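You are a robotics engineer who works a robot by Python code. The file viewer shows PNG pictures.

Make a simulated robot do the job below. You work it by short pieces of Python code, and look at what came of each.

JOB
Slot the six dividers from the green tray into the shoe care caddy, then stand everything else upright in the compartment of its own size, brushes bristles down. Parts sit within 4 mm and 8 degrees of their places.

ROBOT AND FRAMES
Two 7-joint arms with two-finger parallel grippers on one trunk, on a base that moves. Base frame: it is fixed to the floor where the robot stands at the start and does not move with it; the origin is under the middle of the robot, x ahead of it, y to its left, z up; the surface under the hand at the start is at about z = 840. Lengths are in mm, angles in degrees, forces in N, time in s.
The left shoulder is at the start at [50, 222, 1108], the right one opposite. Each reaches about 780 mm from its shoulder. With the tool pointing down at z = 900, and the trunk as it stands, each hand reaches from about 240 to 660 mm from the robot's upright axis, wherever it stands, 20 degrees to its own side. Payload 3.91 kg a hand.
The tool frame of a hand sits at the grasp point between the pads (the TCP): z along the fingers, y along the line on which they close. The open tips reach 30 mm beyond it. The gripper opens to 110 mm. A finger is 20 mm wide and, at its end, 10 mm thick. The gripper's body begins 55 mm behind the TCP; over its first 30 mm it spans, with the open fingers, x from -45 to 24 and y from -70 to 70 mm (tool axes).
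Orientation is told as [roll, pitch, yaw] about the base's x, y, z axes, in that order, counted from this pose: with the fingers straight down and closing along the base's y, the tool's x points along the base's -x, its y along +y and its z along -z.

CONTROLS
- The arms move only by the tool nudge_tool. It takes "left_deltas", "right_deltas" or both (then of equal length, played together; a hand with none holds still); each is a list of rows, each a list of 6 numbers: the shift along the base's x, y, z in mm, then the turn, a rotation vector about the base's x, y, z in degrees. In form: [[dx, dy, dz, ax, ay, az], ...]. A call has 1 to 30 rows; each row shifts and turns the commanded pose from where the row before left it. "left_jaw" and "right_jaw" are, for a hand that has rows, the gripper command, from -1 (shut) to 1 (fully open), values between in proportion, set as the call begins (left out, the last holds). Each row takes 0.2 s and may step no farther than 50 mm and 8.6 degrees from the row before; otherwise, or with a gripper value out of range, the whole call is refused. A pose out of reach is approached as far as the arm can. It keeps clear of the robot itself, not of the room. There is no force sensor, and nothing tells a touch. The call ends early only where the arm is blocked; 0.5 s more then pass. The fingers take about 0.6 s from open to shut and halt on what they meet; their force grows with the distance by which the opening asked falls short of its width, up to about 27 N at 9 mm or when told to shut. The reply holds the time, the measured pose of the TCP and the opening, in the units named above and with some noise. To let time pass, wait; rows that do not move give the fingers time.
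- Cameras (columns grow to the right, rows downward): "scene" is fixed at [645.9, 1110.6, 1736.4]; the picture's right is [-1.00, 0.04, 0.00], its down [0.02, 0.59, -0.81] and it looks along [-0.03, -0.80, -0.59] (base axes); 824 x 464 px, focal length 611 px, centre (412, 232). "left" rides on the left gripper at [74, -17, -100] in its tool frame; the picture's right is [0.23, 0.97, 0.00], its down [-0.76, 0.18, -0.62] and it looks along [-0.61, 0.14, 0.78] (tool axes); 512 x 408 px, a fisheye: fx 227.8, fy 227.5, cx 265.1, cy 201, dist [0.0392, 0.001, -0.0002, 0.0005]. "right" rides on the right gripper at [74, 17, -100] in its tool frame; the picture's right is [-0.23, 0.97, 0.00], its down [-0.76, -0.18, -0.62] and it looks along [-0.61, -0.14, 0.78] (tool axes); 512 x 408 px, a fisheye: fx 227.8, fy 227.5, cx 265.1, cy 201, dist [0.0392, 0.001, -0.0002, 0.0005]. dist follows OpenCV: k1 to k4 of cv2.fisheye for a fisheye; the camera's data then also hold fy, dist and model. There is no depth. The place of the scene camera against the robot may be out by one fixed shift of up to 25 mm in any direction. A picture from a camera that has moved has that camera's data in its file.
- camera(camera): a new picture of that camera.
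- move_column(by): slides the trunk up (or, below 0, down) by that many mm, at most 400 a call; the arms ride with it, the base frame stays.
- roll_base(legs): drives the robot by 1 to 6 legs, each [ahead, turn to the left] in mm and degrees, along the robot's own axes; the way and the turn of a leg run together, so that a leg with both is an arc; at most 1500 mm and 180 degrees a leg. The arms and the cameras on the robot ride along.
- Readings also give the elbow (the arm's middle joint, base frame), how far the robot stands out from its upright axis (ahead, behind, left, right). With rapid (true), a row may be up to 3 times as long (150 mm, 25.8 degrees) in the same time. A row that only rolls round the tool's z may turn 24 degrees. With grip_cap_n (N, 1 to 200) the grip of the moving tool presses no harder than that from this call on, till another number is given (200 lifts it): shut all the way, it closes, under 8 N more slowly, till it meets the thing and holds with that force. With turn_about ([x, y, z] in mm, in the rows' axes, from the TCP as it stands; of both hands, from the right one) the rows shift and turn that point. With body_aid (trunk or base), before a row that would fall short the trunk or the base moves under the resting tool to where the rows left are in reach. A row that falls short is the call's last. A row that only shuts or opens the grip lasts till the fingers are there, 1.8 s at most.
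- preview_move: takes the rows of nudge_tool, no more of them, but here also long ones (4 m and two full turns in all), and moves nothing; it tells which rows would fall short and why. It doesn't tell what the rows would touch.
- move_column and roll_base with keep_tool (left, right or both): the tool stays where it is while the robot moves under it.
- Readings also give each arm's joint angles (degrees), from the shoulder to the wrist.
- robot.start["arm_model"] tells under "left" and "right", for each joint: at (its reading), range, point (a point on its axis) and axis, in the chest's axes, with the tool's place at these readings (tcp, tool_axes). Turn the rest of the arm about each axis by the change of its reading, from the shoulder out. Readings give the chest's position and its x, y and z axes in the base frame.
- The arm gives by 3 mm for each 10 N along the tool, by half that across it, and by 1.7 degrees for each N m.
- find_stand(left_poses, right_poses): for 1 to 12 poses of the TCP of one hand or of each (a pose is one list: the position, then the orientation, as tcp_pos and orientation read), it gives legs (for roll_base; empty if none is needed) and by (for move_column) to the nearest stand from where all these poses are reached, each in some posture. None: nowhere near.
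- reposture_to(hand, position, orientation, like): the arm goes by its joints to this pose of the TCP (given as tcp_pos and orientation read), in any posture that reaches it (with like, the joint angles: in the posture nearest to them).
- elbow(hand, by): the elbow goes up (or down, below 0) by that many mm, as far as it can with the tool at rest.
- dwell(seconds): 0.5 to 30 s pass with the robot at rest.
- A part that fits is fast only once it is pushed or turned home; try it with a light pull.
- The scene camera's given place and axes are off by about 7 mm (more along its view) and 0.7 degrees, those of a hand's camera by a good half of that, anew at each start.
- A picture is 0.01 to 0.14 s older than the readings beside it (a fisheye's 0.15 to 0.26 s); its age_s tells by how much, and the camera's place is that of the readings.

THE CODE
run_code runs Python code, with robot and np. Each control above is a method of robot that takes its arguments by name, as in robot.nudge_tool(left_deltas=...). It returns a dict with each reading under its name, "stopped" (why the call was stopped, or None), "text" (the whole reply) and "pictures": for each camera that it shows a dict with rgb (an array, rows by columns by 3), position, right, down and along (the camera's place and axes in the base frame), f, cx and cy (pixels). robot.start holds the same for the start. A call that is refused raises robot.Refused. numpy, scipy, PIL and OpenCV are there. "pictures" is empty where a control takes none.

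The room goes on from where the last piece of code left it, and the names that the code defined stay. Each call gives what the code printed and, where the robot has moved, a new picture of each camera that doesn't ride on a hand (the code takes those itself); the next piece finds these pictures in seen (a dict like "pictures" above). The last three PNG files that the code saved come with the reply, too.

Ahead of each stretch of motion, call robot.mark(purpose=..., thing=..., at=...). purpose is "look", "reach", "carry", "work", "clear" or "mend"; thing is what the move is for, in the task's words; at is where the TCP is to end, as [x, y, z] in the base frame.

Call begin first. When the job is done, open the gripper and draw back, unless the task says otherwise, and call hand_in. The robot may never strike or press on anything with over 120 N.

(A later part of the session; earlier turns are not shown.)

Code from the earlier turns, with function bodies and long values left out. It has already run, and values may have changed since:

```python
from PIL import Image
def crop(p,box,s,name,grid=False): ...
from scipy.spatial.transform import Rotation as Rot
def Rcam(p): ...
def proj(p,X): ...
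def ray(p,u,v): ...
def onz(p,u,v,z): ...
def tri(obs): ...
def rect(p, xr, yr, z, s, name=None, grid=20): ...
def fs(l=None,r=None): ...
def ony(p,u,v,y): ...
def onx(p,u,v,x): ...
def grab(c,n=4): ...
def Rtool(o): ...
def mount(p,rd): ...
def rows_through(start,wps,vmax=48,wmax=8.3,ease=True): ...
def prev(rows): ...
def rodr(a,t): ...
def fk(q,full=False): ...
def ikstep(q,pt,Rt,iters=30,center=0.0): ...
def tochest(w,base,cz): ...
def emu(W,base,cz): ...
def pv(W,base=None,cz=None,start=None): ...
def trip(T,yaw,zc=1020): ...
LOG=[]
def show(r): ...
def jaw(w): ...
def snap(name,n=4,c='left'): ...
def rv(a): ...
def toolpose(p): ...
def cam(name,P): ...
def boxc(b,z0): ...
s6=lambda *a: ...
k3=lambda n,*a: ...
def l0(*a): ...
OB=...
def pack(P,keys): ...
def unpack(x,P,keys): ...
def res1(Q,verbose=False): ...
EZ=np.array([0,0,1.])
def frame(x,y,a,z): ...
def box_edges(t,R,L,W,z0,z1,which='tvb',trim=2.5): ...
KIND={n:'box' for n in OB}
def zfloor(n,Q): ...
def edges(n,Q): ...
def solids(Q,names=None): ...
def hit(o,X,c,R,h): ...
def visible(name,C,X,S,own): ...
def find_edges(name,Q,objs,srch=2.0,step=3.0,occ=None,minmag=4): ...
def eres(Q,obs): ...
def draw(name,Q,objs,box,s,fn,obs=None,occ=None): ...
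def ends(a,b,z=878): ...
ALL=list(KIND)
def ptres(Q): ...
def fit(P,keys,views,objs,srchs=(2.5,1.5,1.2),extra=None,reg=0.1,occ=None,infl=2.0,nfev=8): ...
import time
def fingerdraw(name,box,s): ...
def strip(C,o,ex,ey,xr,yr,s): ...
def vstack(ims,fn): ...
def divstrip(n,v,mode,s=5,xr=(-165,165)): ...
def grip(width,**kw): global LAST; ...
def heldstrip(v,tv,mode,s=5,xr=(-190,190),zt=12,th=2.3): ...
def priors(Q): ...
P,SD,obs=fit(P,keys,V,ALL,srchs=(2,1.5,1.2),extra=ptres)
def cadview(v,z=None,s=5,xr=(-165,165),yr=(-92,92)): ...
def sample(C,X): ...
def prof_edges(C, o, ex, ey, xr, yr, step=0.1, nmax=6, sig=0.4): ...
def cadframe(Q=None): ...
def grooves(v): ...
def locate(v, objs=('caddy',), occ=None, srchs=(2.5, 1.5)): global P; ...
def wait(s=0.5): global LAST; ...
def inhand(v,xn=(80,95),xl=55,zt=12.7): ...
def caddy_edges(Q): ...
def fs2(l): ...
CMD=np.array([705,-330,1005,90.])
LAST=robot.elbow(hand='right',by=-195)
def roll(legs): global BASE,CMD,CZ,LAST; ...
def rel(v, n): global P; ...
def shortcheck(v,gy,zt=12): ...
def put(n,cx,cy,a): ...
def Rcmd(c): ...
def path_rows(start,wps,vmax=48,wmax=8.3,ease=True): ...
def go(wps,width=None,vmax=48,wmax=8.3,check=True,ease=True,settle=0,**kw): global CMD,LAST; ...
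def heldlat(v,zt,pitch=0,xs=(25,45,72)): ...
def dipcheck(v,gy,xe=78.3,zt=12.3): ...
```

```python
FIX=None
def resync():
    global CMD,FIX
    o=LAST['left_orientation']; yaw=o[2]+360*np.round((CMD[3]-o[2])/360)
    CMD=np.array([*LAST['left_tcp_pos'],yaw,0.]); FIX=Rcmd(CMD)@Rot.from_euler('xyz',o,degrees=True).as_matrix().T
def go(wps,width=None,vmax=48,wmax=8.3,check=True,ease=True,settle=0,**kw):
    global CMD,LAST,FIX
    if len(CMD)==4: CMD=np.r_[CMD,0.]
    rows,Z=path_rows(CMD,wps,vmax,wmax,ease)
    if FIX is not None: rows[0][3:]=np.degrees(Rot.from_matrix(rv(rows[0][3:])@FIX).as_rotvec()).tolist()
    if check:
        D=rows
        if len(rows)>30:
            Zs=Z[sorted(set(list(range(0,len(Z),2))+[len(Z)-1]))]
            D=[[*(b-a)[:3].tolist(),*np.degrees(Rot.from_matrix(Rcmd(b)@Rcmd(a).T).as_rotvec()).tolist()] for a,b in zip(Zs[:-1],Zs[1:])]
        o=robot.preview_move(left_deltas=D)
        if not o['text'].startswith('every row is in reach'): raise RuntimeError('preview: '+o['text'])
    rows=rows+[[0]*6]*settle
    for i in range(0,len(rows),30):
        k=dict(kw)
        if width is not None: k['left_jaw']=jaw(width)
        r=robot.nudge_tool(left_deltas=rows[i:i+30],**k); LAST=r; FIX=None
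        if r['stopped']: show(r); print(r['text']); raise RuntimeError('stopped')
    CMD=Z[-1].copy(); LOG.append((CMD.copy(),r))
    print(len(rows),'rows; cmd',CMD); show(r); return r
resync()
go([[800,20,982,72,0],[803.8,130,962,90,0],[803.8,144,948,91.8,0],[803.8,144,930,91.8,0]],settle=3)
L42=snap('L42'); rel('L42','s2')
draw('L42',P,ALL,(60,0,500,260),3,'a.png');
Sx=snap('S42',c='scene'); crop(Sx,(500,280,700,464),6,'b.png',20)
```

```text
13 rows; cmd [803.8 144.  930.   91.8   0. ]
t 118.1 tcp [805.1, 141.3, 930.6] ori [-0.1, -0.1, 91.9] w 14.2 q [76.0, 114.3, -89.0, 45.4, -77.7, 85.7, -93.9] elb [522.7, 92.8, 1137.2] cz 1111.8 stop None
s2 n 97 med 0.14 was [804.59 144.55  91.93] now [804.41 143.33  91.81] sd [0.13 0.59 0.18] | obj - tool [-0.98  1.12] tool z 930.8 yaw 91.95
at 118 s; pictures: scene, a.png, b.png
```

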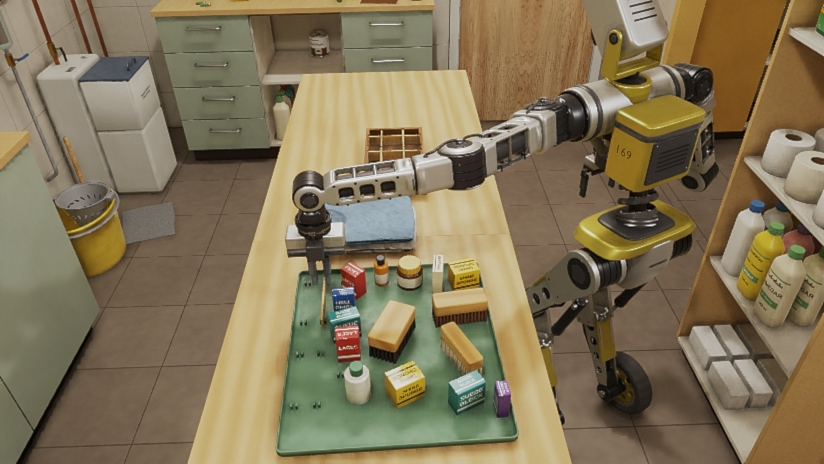

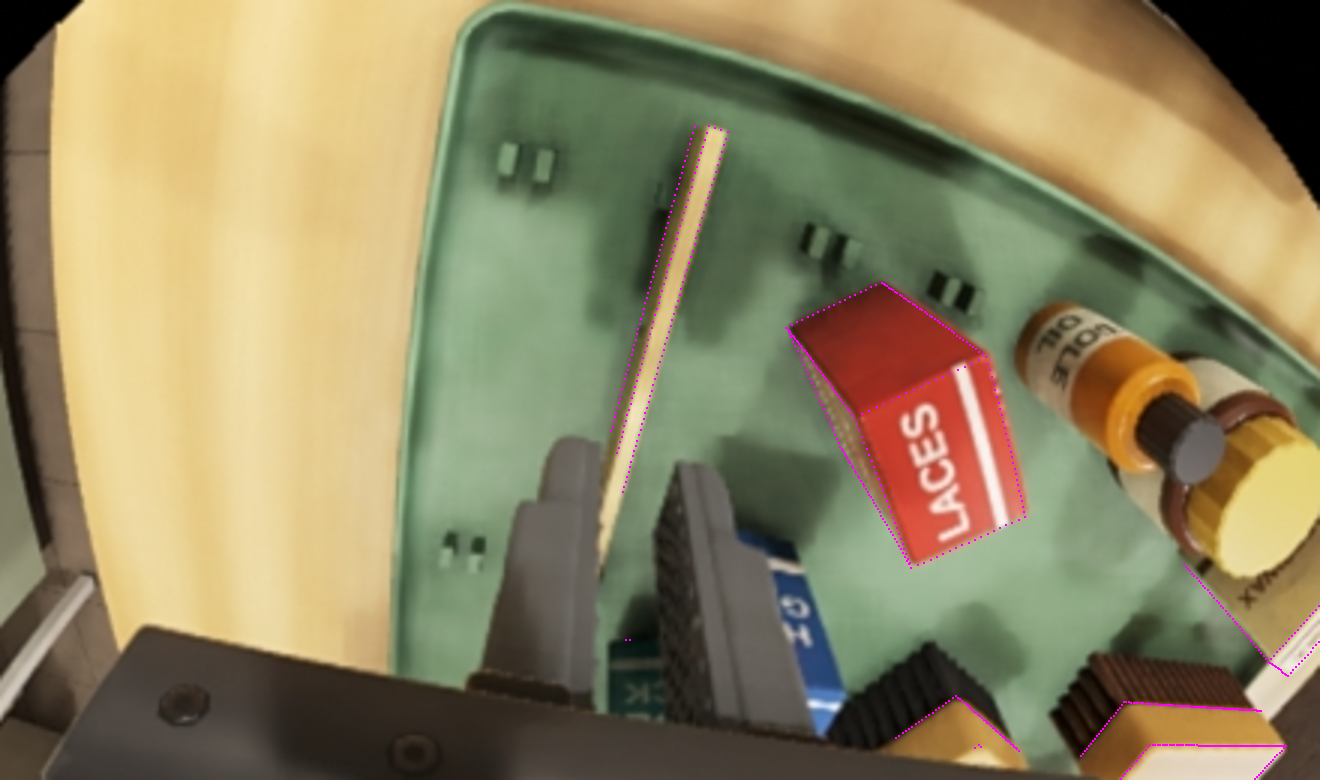

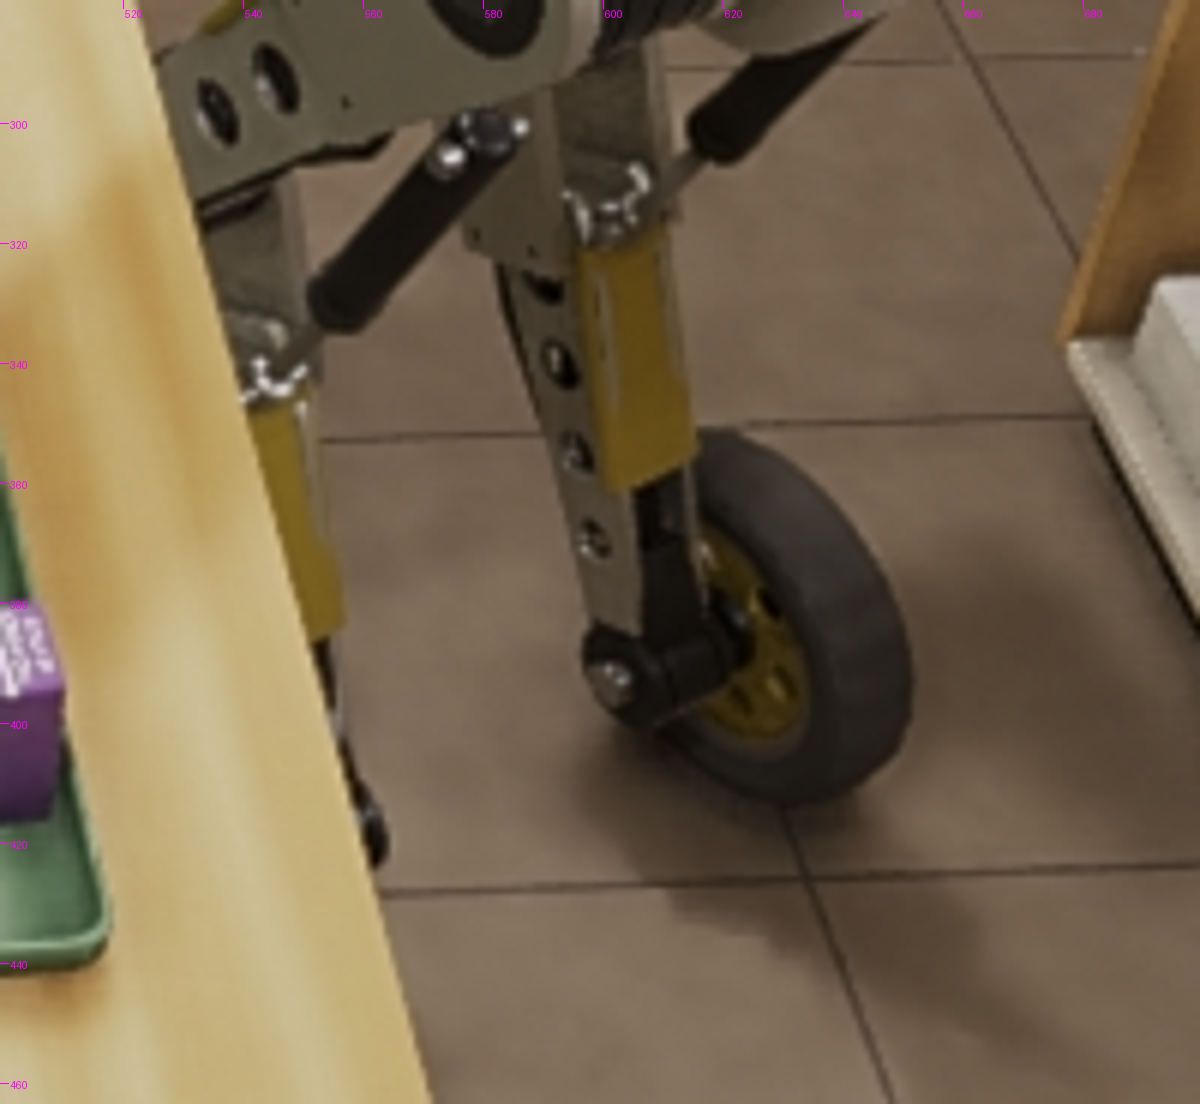

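```python
go([[803.4,145,885,91.7]],vmax=24,settle=1)
grip(0)
L43=snap('L43'); P['v_L43']=np.zeros(6)
C=cam('L43',P); tt,Rt=C['tool']; e=prof_edges(C,tt+Rt[:,2]*12,Rt[:,0],Rt[:,1],(70,86),(-.5,1.8),nmax=1); print(e); heldlat('L43',12)
assert LAST['left_gripper_width']>2 and abs(e[0][0]-78)<4 and abs(e[0][1])>25
XE=e[0][0]; ZT=(tt[2]-872.8)
robot.mark(purpose='carry',thing='last short divider',at=[651.6,-467.2,893])
x=650.8+(XE-78.3)
go([[803.4,145,930,91.7],[803,110,980,86],[775,-140,985,52,0],[700,-390,970,14,-1.5],[x,-467.2,950,-0.1,-2.5],[x,-467.2,935,-0.1,-2.5]],settle=3)
print(XE,ZT); dipcheck('L44',-45.2,XE,ZT)
```

```text
4 rows; cmd [803.4 145.  885.   91.7   0. ]
t 119.1 tcp [803.7, 143.2, 886.5] ori [-0.1, -0.1, 91.9] w 14.2 q [81.1, 113.6, -100.2, 45.7, -74.5, 79.6, -94.1] elb [522.5, 95.4, 1123.7] cz 1111.8 stop None
t 119.7 tcp [803.9, 143.0, 886.7] ori [-0.1, -0.1, 91.5] w 3.3 q [81.1, 113.6, -100.1, 45.7, -74.5, 79.6, -94.4] elb [522.5, 95.4, 1123.7] cz 1111.8 stop None
[(77.0, -96)]
L43 [[-5.32, -2.14, 1.92], [-5.32, -2.18, 1.84], [-4.44, -2.34, 1.74]]
20 rows; cmd [ 649.5 -467.2  935.    -0.1   -2.5]
t 123.8 tcp [650.0, -466.1, 936.7] ori [-0.3, -2.4, 0.0] w 3.2 q [74.0, 53.5, -61.4, 79.9, -104.8, 103.0, -94.4] elb [606.5, -189.5, 1061.5] cz 1108.0 stop None
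77.0 14.662138254123079
L44 n 1261 med 0.22 dv [-0.51 -0.84  0.77 -0.15 -0.01 -0.16] sd [0.08 0.09 0.08] | tool in caddy [ -2.27 -45.76] z 937.5 yaw -0.13 tilt [ 2.35 -0.47]
 near corner [-77.38 -45.34   5.8 ] far corner [ 79.79 -45.71  12.26] target y -45.2
L44 [[-5.04, -1.64, 2.62], [-5.24, -1.42, 2.68], [-5.14, -1.48, 2.7]]
at 124 s; pictures: scene, a.png
```

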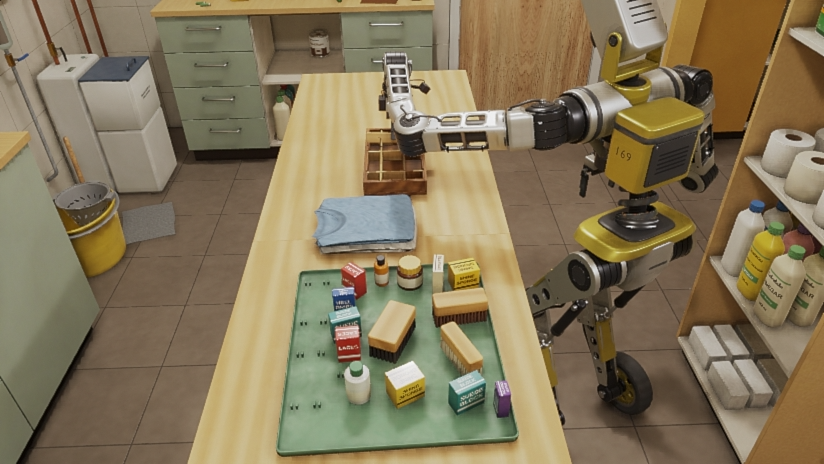

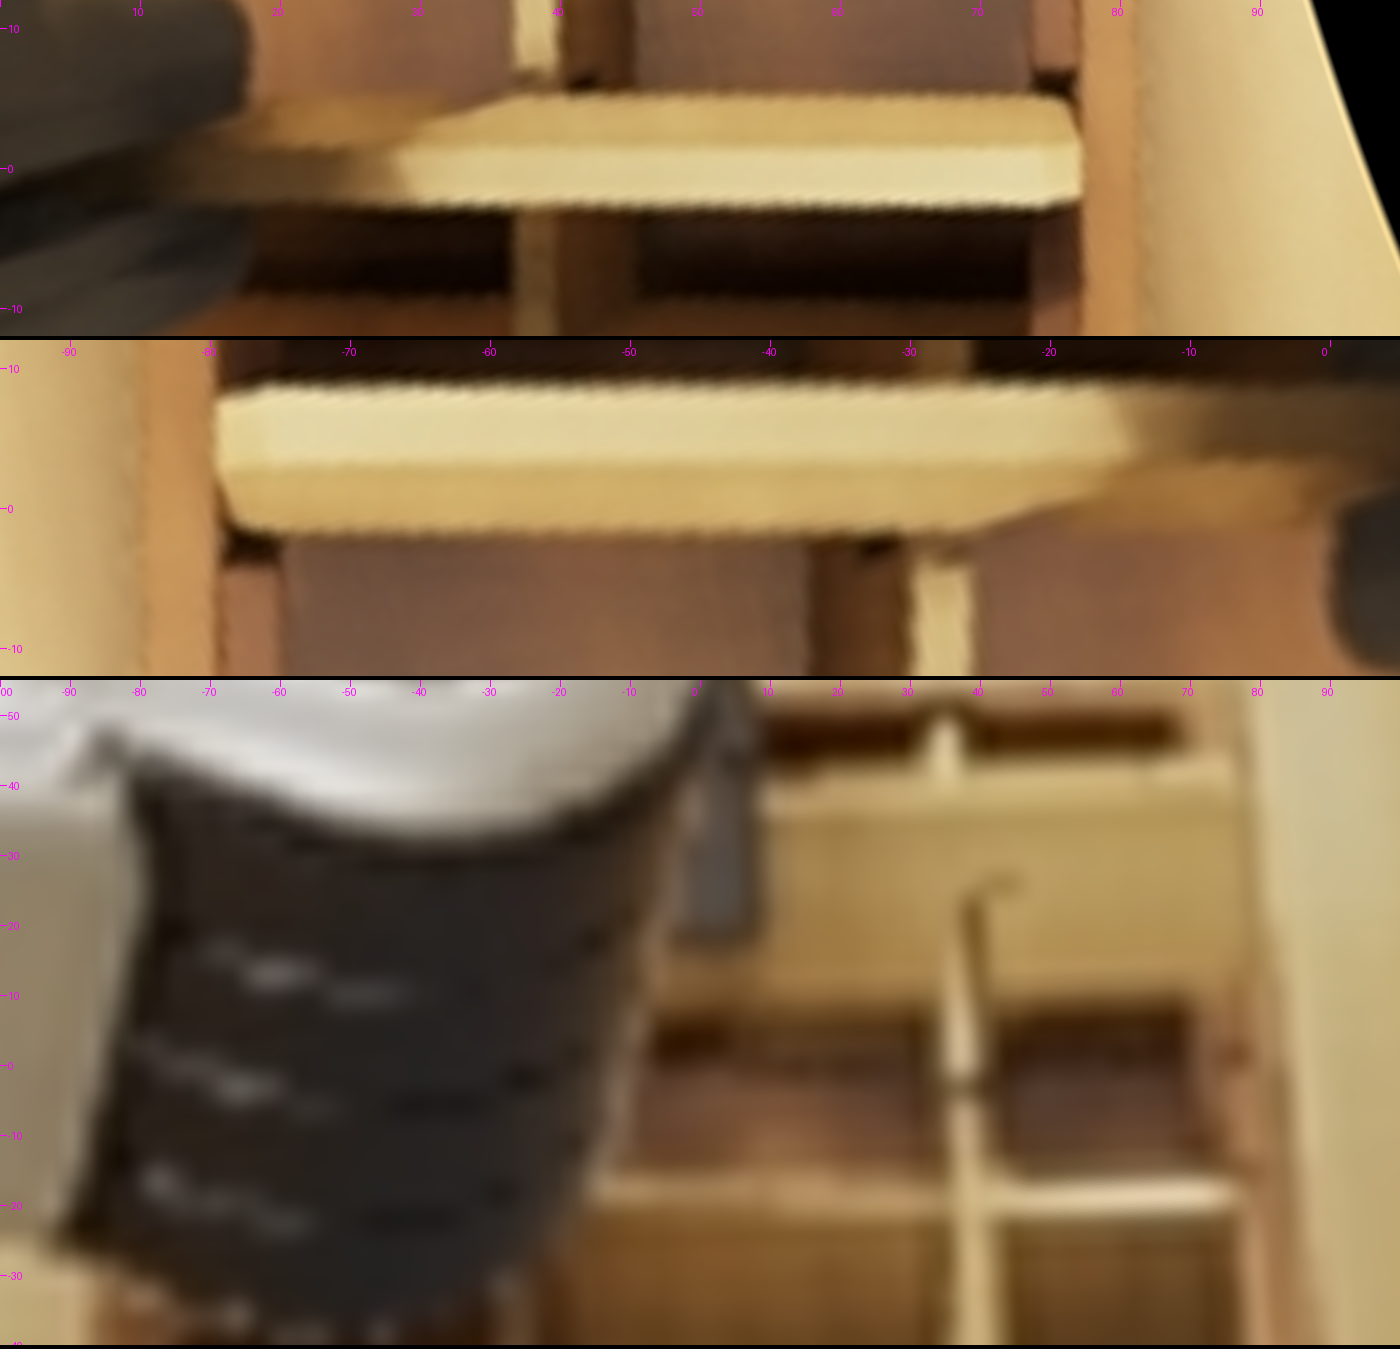

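```python
robot.mark(purpose='work',thing='last short divider',at=[650,-467,894])
go([[649.5,-467.0,925.6,0,-2.5],[647.4,-467.0,924.6,0,-2.5],[649.2,-467.0,919,0,0],[649.6,-467.0,912,0,0]],vmax=3,wmax=1.3,ease=False,settle=3)
dipcheck('L45',-45.2,XE,ZT)
```

```text
12 rows; cmd [ 649.6 -467.   912.     0.     0. ]
t 126.3 tcp [650.0, -467.1, 914.5] ori [-0.1, -0.2, -0.1] w 3.2 q [71.5, 53.3, -61.6, 78.2, -103.9, 100.5, -95.6] elb [601.2, -185.7, 1055.3] cz 1108.0 stop None
L45 n 1217 med 0.23 dv [-0.19 -0.18 -0.82 -0.22  0.06 -0.11] sd [0.06 0.07 0.07] | tool in caddy [ -2.03 -45.83] z 913.9 yaw -0.07 tilt [ 0.19 -0.31]
 near corner [-78.88 -45.38 -14.91] far corner [ 78.41 -45.57 -14.4 ] target y -45.2
L45 [[-3.46, -1.42, 2.7], [-5.1, -1.52, 2.7], [-3.88, -1.56, 2.66]]
at 126 s; pictures: scene, a.png
```

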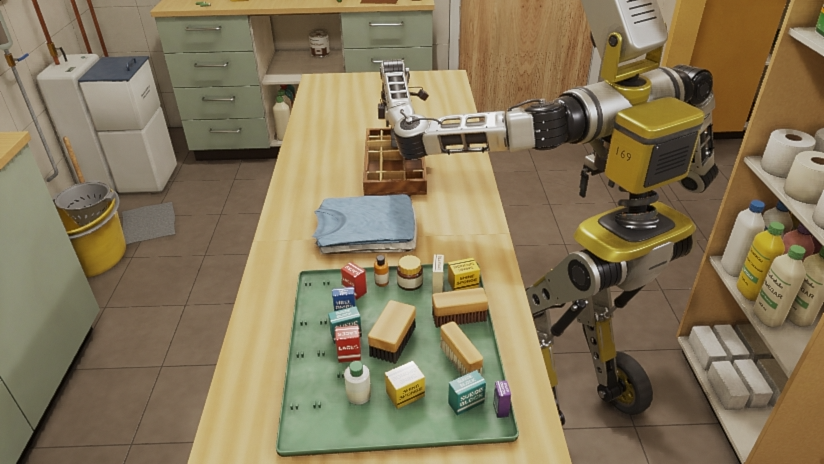

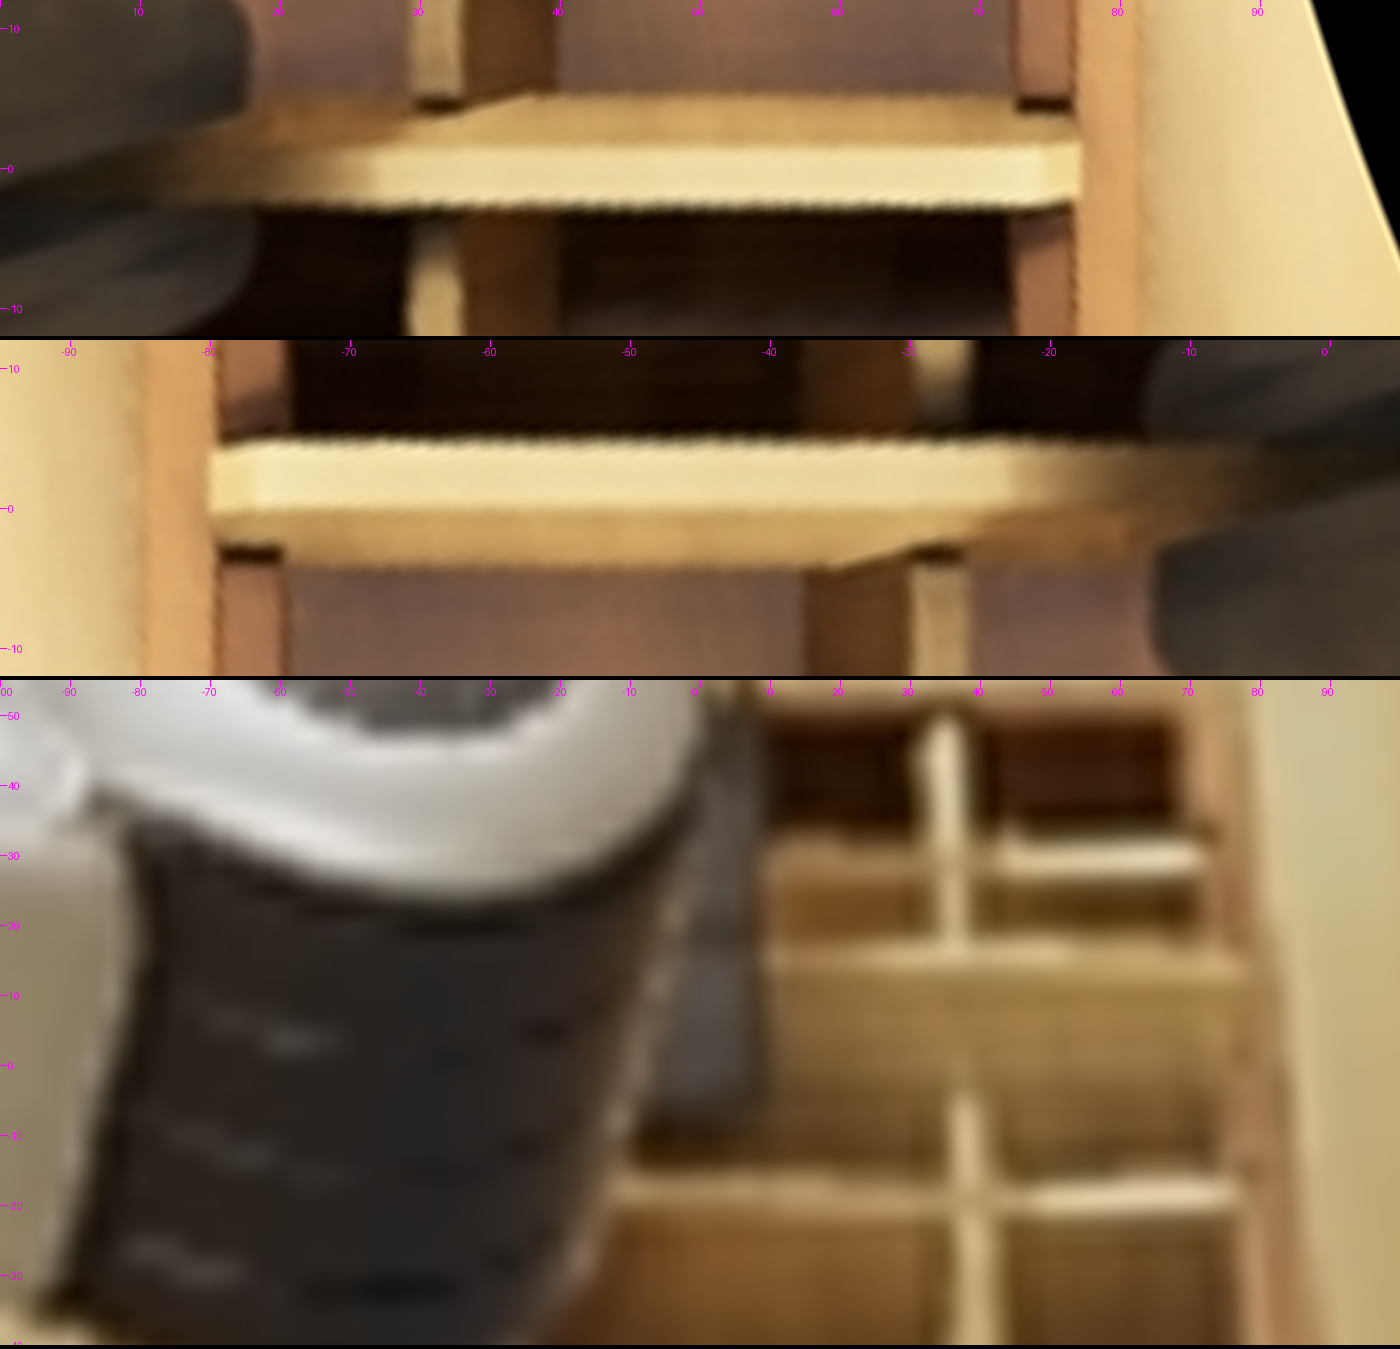

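```python
go([[649.7,-466.8,890,0,0]],vmax=7,settle=3)
dipcheck('L46',-45.2,XE,ZT)
```

```text
8 rows; cmd [ 649.7 -466.8  890.     0.     0. ]
t 128.0 tcp [651.1, -466.9, 894.4] ori [-0.2, -0.2, -0.1] w 3.2 q [69.5, 53.3, -62.1, 77.7, -104.5, 97.9, -96.0] elb [601.7, -183.2, 1046.9] cz 1107.2 stop None
L46 n 1188 med 0.23 dv [-1.21 -0.87  0.03 -0.15  0.05 -0.1 ] sd [0.05 0.06 0.07] | tool in caddy [ -1.21 -45.86] z 895.3 yaw -0.04 tilt [ 0.15 -0.41]
 near corner [-78.1  -45.52 -33.52] far corner [ 79.2  -45.63 -33.11] target y -45.2
L46 [[-3.1, -1.54, 2.48], [-4.44, -1.48, 2.72], [-2.98, -1.5, 2.7]]
at 128 s; pictures: scene, a.png
```

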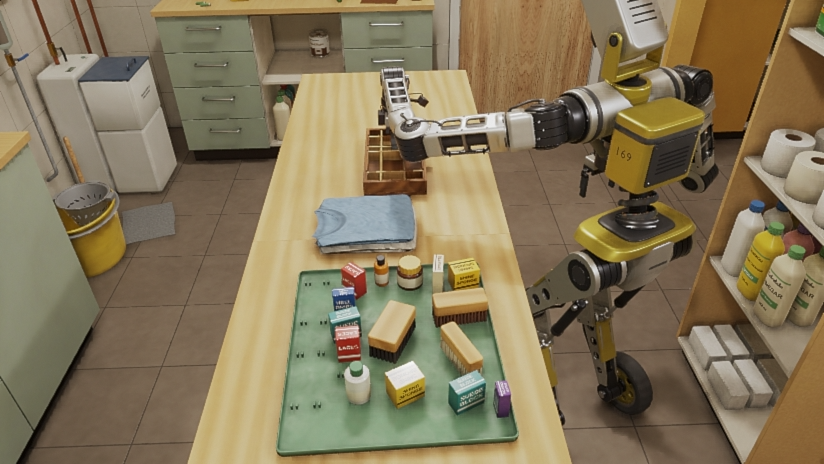

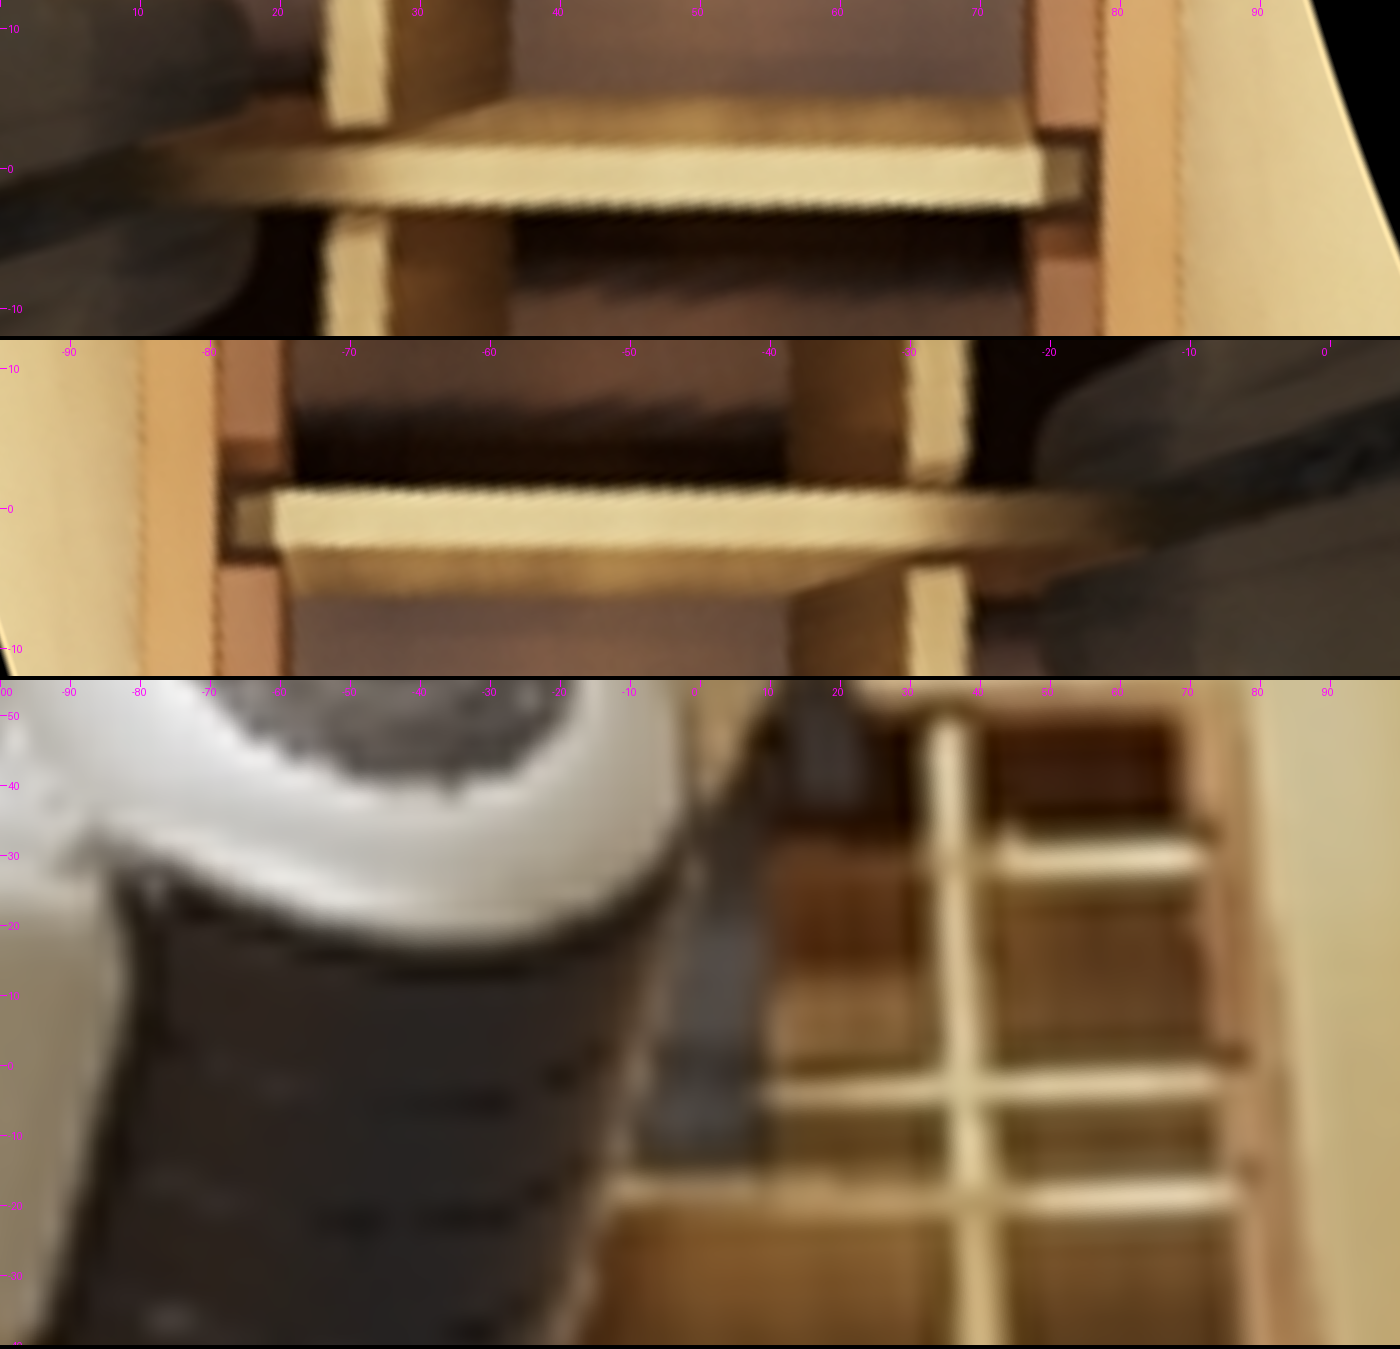

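```python
import scipy.sparse as sp
put('s2',0,-45.2,0)
P['ds'][0]=157.3
ITEMS=list(OB)+['jar','orange','green']
VO={v:ITEMS for v in ('L0','L2','L3','L4','L15','L20','L25','L36','L42')}
VO['S0']=ITEMS+['caddy']
for v in ('L1','L7','L9','L10'): VO[v]=['caddy']
VO['L17']=['caddy','long1']; VO['L19']=VO['L23']=['caddy','long1','long2']
VO['L29']=VO['L31']=['caddy','long1','long2','s3']; VO['L39']=VO['L44']=['caddy','long1','long2','s3','s4']; VO['L44']=VO['L45']=['caddy','long1','long2','s3','s4','s1']
def deps(v,n):
    d=[n,'scene' if v[0]=='S' else 'mount','v_'+v]
    k=KIND[n]
    if k=='caddy': d+=['gx','gy','gw','ztab']
    elif k in('long','short'): d+=['th','zc','dl' if k=='long' else 'ds']
    else: d+=['z0','hb']
    return d
def gfit(P,keys,VO,srchs=(1.8,1.3),its=5):
    off=dict(zip(keys,np.r_[0,np.cumsum([len(P[k]) for k in keys])])); N=sum(len(P[k]) for k in keys); P={k:np.array(v,float) for k,v in P.items()}
    for sr in srchs:
        obs=sum([find_edges(v,P,o,sr) for v,o in VO.items()],[]); x0=pack(P,keys)
        for it in range(its):
            H=np.eye(N)*0.05; g=(pack(P,keys)-x0)*0.05; E=[]
            for ob in obs:
                e=eres(P,[ob]); E.append(e); w=1/(1+e**2)/4; cols=[]; J=[]
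                for k in deps(ob[0],ob[1]):
                    if k not in off: continue
                    for i in range(len(P[k])):
                        old=P[k][i]; P[k][i]=old+.01; J.append((eres(P,[ob])-e)/.01); P[k][i]=old; cols.append(off[k]+i)
                J=np.array(J); H[np.ix_(cols,cols)]+=(J*w)@J.T; g[cols]+=J@(w*e)
            pf=lambda Q:np.r_[priors(Q),ptres(Q)]; e=pf(P); x=pack(P,keys); J=[]
            for i in range(N):
                xx=x.copy(); xx[i]+=.01; J.append((pf(unpack(xx,P,keys))-e)/.01)
            J=np.array(J); H+=J@J.T; g+=J@e
            P=unpack(x-np.linalg.solve(H,g),P,keys)
        print(sr,'med',np.median(np.abs(np.concatenate(E)))*.45,len(np.concatenate(E)))
    return P,unpack(np.sqrt(np.diag(np.linalg.inv(H))),P,keys)
def priors(Q):
    R=[Q['mount']/[2.5,2.5,2.5,.3,.3,.3],Q['scene']/[15,15,15,.5,.5,.5],(Q['ztab']-840.5)/1.0,(Q['z0']-843)/1.5]
    for v in VO:
        if v[0]=='L': R.append(Q['v_'+v]/np.array([.6,.6,.6,.06,.06,.06])/(3 if v=='L2' else 1))
    return np.concatenate(R)
keys=['mount','scene','z0','ztab','zc','hb','th','caddy','gx','gy','gw','long1','long2','s1','s3','s4']+ITEMS+['v_'+v for v in VO if v[0]=='L']
t0=time.time(); P2,SD=gfit(P,keys,VO,its=3); print(time.time()-t0)
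for k in keys: print(k,P2[k],'was' if not k.startswith('v_') else '',P[k] if not k.startswith('v_') else '')
print(SD['mount'])
```

```text
1.8 med 0.13222007696497184 12782
1.3 med 0.13267071675894385 12779
10.734046697616577
mount [-4.91 -1.9   3.11  0.12 -0.12 -0.31] was [-4.24 -2.1   1.99  0.08 -0.19 -0.34]
scene [ -6.98 -11.94 -13.58   0.02  -0.77   0.38] was [ -7.52 -11.88 -11.45   0.07  -0.83   0.38]
z0 [842.82] was [842.94]
ztab [841.14] was [840.9]
zc [850.25] was [850.1]
hb [31.05] was [31.39]
th [4.31] was [4.1]
caddy [ 651.51 -421.07   -0.03  168.16  310.53  883.79    9.91  850.12] was [ 651.63 -421.97   -0.09  168.87  312.18  884.11    9.95  850.46]
gx [-25.77  38.21] was [-26.5  38. ]
gy [-109.3   -45.08  -17.04   97.36] was [-109.8  -45.2  -16.8   98.2]
gw [9.07] was [8.9]
long1 [ 625.64 -421.73  -90.05] was [ 625.13 -421.93  -90.09]
long2 [ 689.11 -422.27   89.99] was [ 689.63 -422.03   89.91]
s1 [ 651.33 -530.64   -0.3 ] was [ 651.46 -531.77   -0.09]
s3 [ 651.27 -324.02   -0.31] was [ 651.78 -323.77   -0.09]
s4 [ 651.54 -438.72   -0.09] was [ 651.6  -438.77   -0.09]
sponge2 [640.4  390.03  27.36  56.12  42.73  50.9 ] was [640.62 390.3   27.66  56.4   42.84  51.87]
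suede2 [534.05 413.97  25.61  56.05  30.47  54.79] was [533.86 414.24  26.17  56.31  30.13  55.49]
purple [476.05 432.18 -87.13  31.23  20.32  59.07] was [476.24 433.18 -87.18  31.18  20.36  60.49]
laces2 [744.64 294.45   5.37  42.33  30.46  62.98] was [744.99 294.63   5.37  42.43  30.85  63.54]
suede1 [753.95 239.89  17.96  56.31  30.54  54.92] was [754.11 239.91  17.84  55.75  30.42  55.3 ]
heel [757.95 187.1    5.    42.06  20.29  68.87] was [758.08 186.87   5.3   42.41  20.4   68.26]
laces1 [742.17 113.22 -43.46  42.19  30.29  62.93] was [742.45 113.21 -44.04  42.33  29.95  63.68]
wax [563.56 103.81  83.47  55.93  21.16  64.47] was [563.7  103.8   83.64  56.23  21.01  64.96]
sponge1 [508.57  99.27  14.25  56.21  42.7   50.61] was [508.63  99.23  14.27  56.24  42.68  51.04]
bigbrush [661.4  260.3   66.48 106.5   56.77  54.76] was [661.55 260.4   66.61 106.4   56.61  55.44]
brownbrush [526.74 200.68   7.74 106.52  42.65  54.95] was [526.83 200.89   7.41 106.45  43.22  55.43]
narrowbrush [535.17 319.93 -64.2  106.59  30.38  54.87] was [535.27 320.11 -64.24 106.48  30.16  55.72]
jar [624.01  86.26  -0.    54.    54.    53.48] was [624.22  86.19  -0.    54.    54.    54.04]
orange [684.71  84.33  -0.    30.    30.    66.38] was [684.94  84.32  -0.    30.    30.    66.85]
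green [723.46 388.72   0.    42.    42.    76.24] was [723.73 388.98   0.    42.    42.    76.79]
v_L0 [-0.35 -0.35 -0.11 -0.01  0.01  0.02]  
v_L2 [ 0.91 -0.17 -1.17 -0.    0.06 -0.01]  
v_L3 [ 0.02 -0.67  0.46 -0.05  0.01  0.02]  
v_L4 [ 0.42  0.04  0.29 -0.05 -0.   -0.01]  
v_L15 [ 0.51  0.39  0.36  0.01  0.01 -0.02]  
v_L20 [-0.22  0.54 -0.5   0.   -0.04 -0.02]  
v_L25 [ 0.1   0.25 -0.35  0.01 -0.04  0.01]  
v_L36 [ 0.06 -0.42 -0.02 -0.    0.    0.02]  
v_L42 [-0.49  0.31  0.05  0.   -0.01 -0.03]  
v_L1 [ 0.61  0.26  0.86 -0.   -0.04 -0.  ]  
v_L7 [-0.33  0.88 -0.49  0.05  0.01  0.02]  
v_L9 [-0.32  0.23 -0.33  0.02  0.01  0.04]  
v_L10 [ 0.24  0.09 -0.07  0.01 -0.    0.02]  
v_L17 [ 0.14 -0.22  0.18 -0.   -0.01  0.05]  
v_L19 [ 0.02 -0.18 -0.31 -0.   -0.03  0.01]  
v_L23 [-0.18 -0.32 -0.3   0.   -0.01 -0.01]  
v_L29 [-0.19 -0.3  -0.47  0.03  0.01 -0.07]  
v_L31 [-0.06  0.54  0.31  0.01 -0.05 -0.04]  
v_L39 [ 0.19 -1.14  0.59 -0.05  0.01 -0.01]  
v_L44 [-0.29 -0.26  0.63  0.03  0.01 -0.01]  
v_L45 [ 0.02  0.39 -0.82 -0.01  0.05  0.02]  
[0.25 0.24 0.8  0.03 0.03 0.06]
at 128 s; pictures: none, as the robot has not moved
```

```python
P=P2
for k in list(P):
    if k.startswith('v_') and k[2:] not in VO: P[k]=np.zeros(6)
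def hstack(ims):
    im=Image.new('RGB',(sum(i.width+4 for i in ims),max(i.height for i in ims))); x=0
    for i in ims: im.paste(i,(x,0)); x+=i.width+4
    return im
def side(v,n,s=6):
    C=cam(v,P); o=np.array([P[n][0],P[n][1],P['z0'][0]]); d=o-C['position']; d[2]=0; d/=np.linalg.norm(d)
    return strip(C,o,np.array([d[1],-d[0],0]),EZ,(-40,40),(-20,100),s)
def top(v,n,z,s=6):
    return strip(cam(v,P),np.array([P[n][0],P[n][1],P['z0'][0]+z]),np.array([1.,0,0]),np.array([0,1.,0]),(-40,40),(-40,40),s)
vstack([hstack([side('S0',n) for n in ('jar','orange','green')]),hstack([top('L15','jar',53.5),top('L15','orange',66.4),top('L4','green',76.2)])],'a.png')
vstack([hstack([side('L3','jar'),side('L42','orange'),side('L25','green')]),hstack([top('L2','jar',53.5),top('L2','orange',66.4),top('L6','green',76.2)])],'b.png')
```

```text
at 128 s; pictures: a.png, b.png
```

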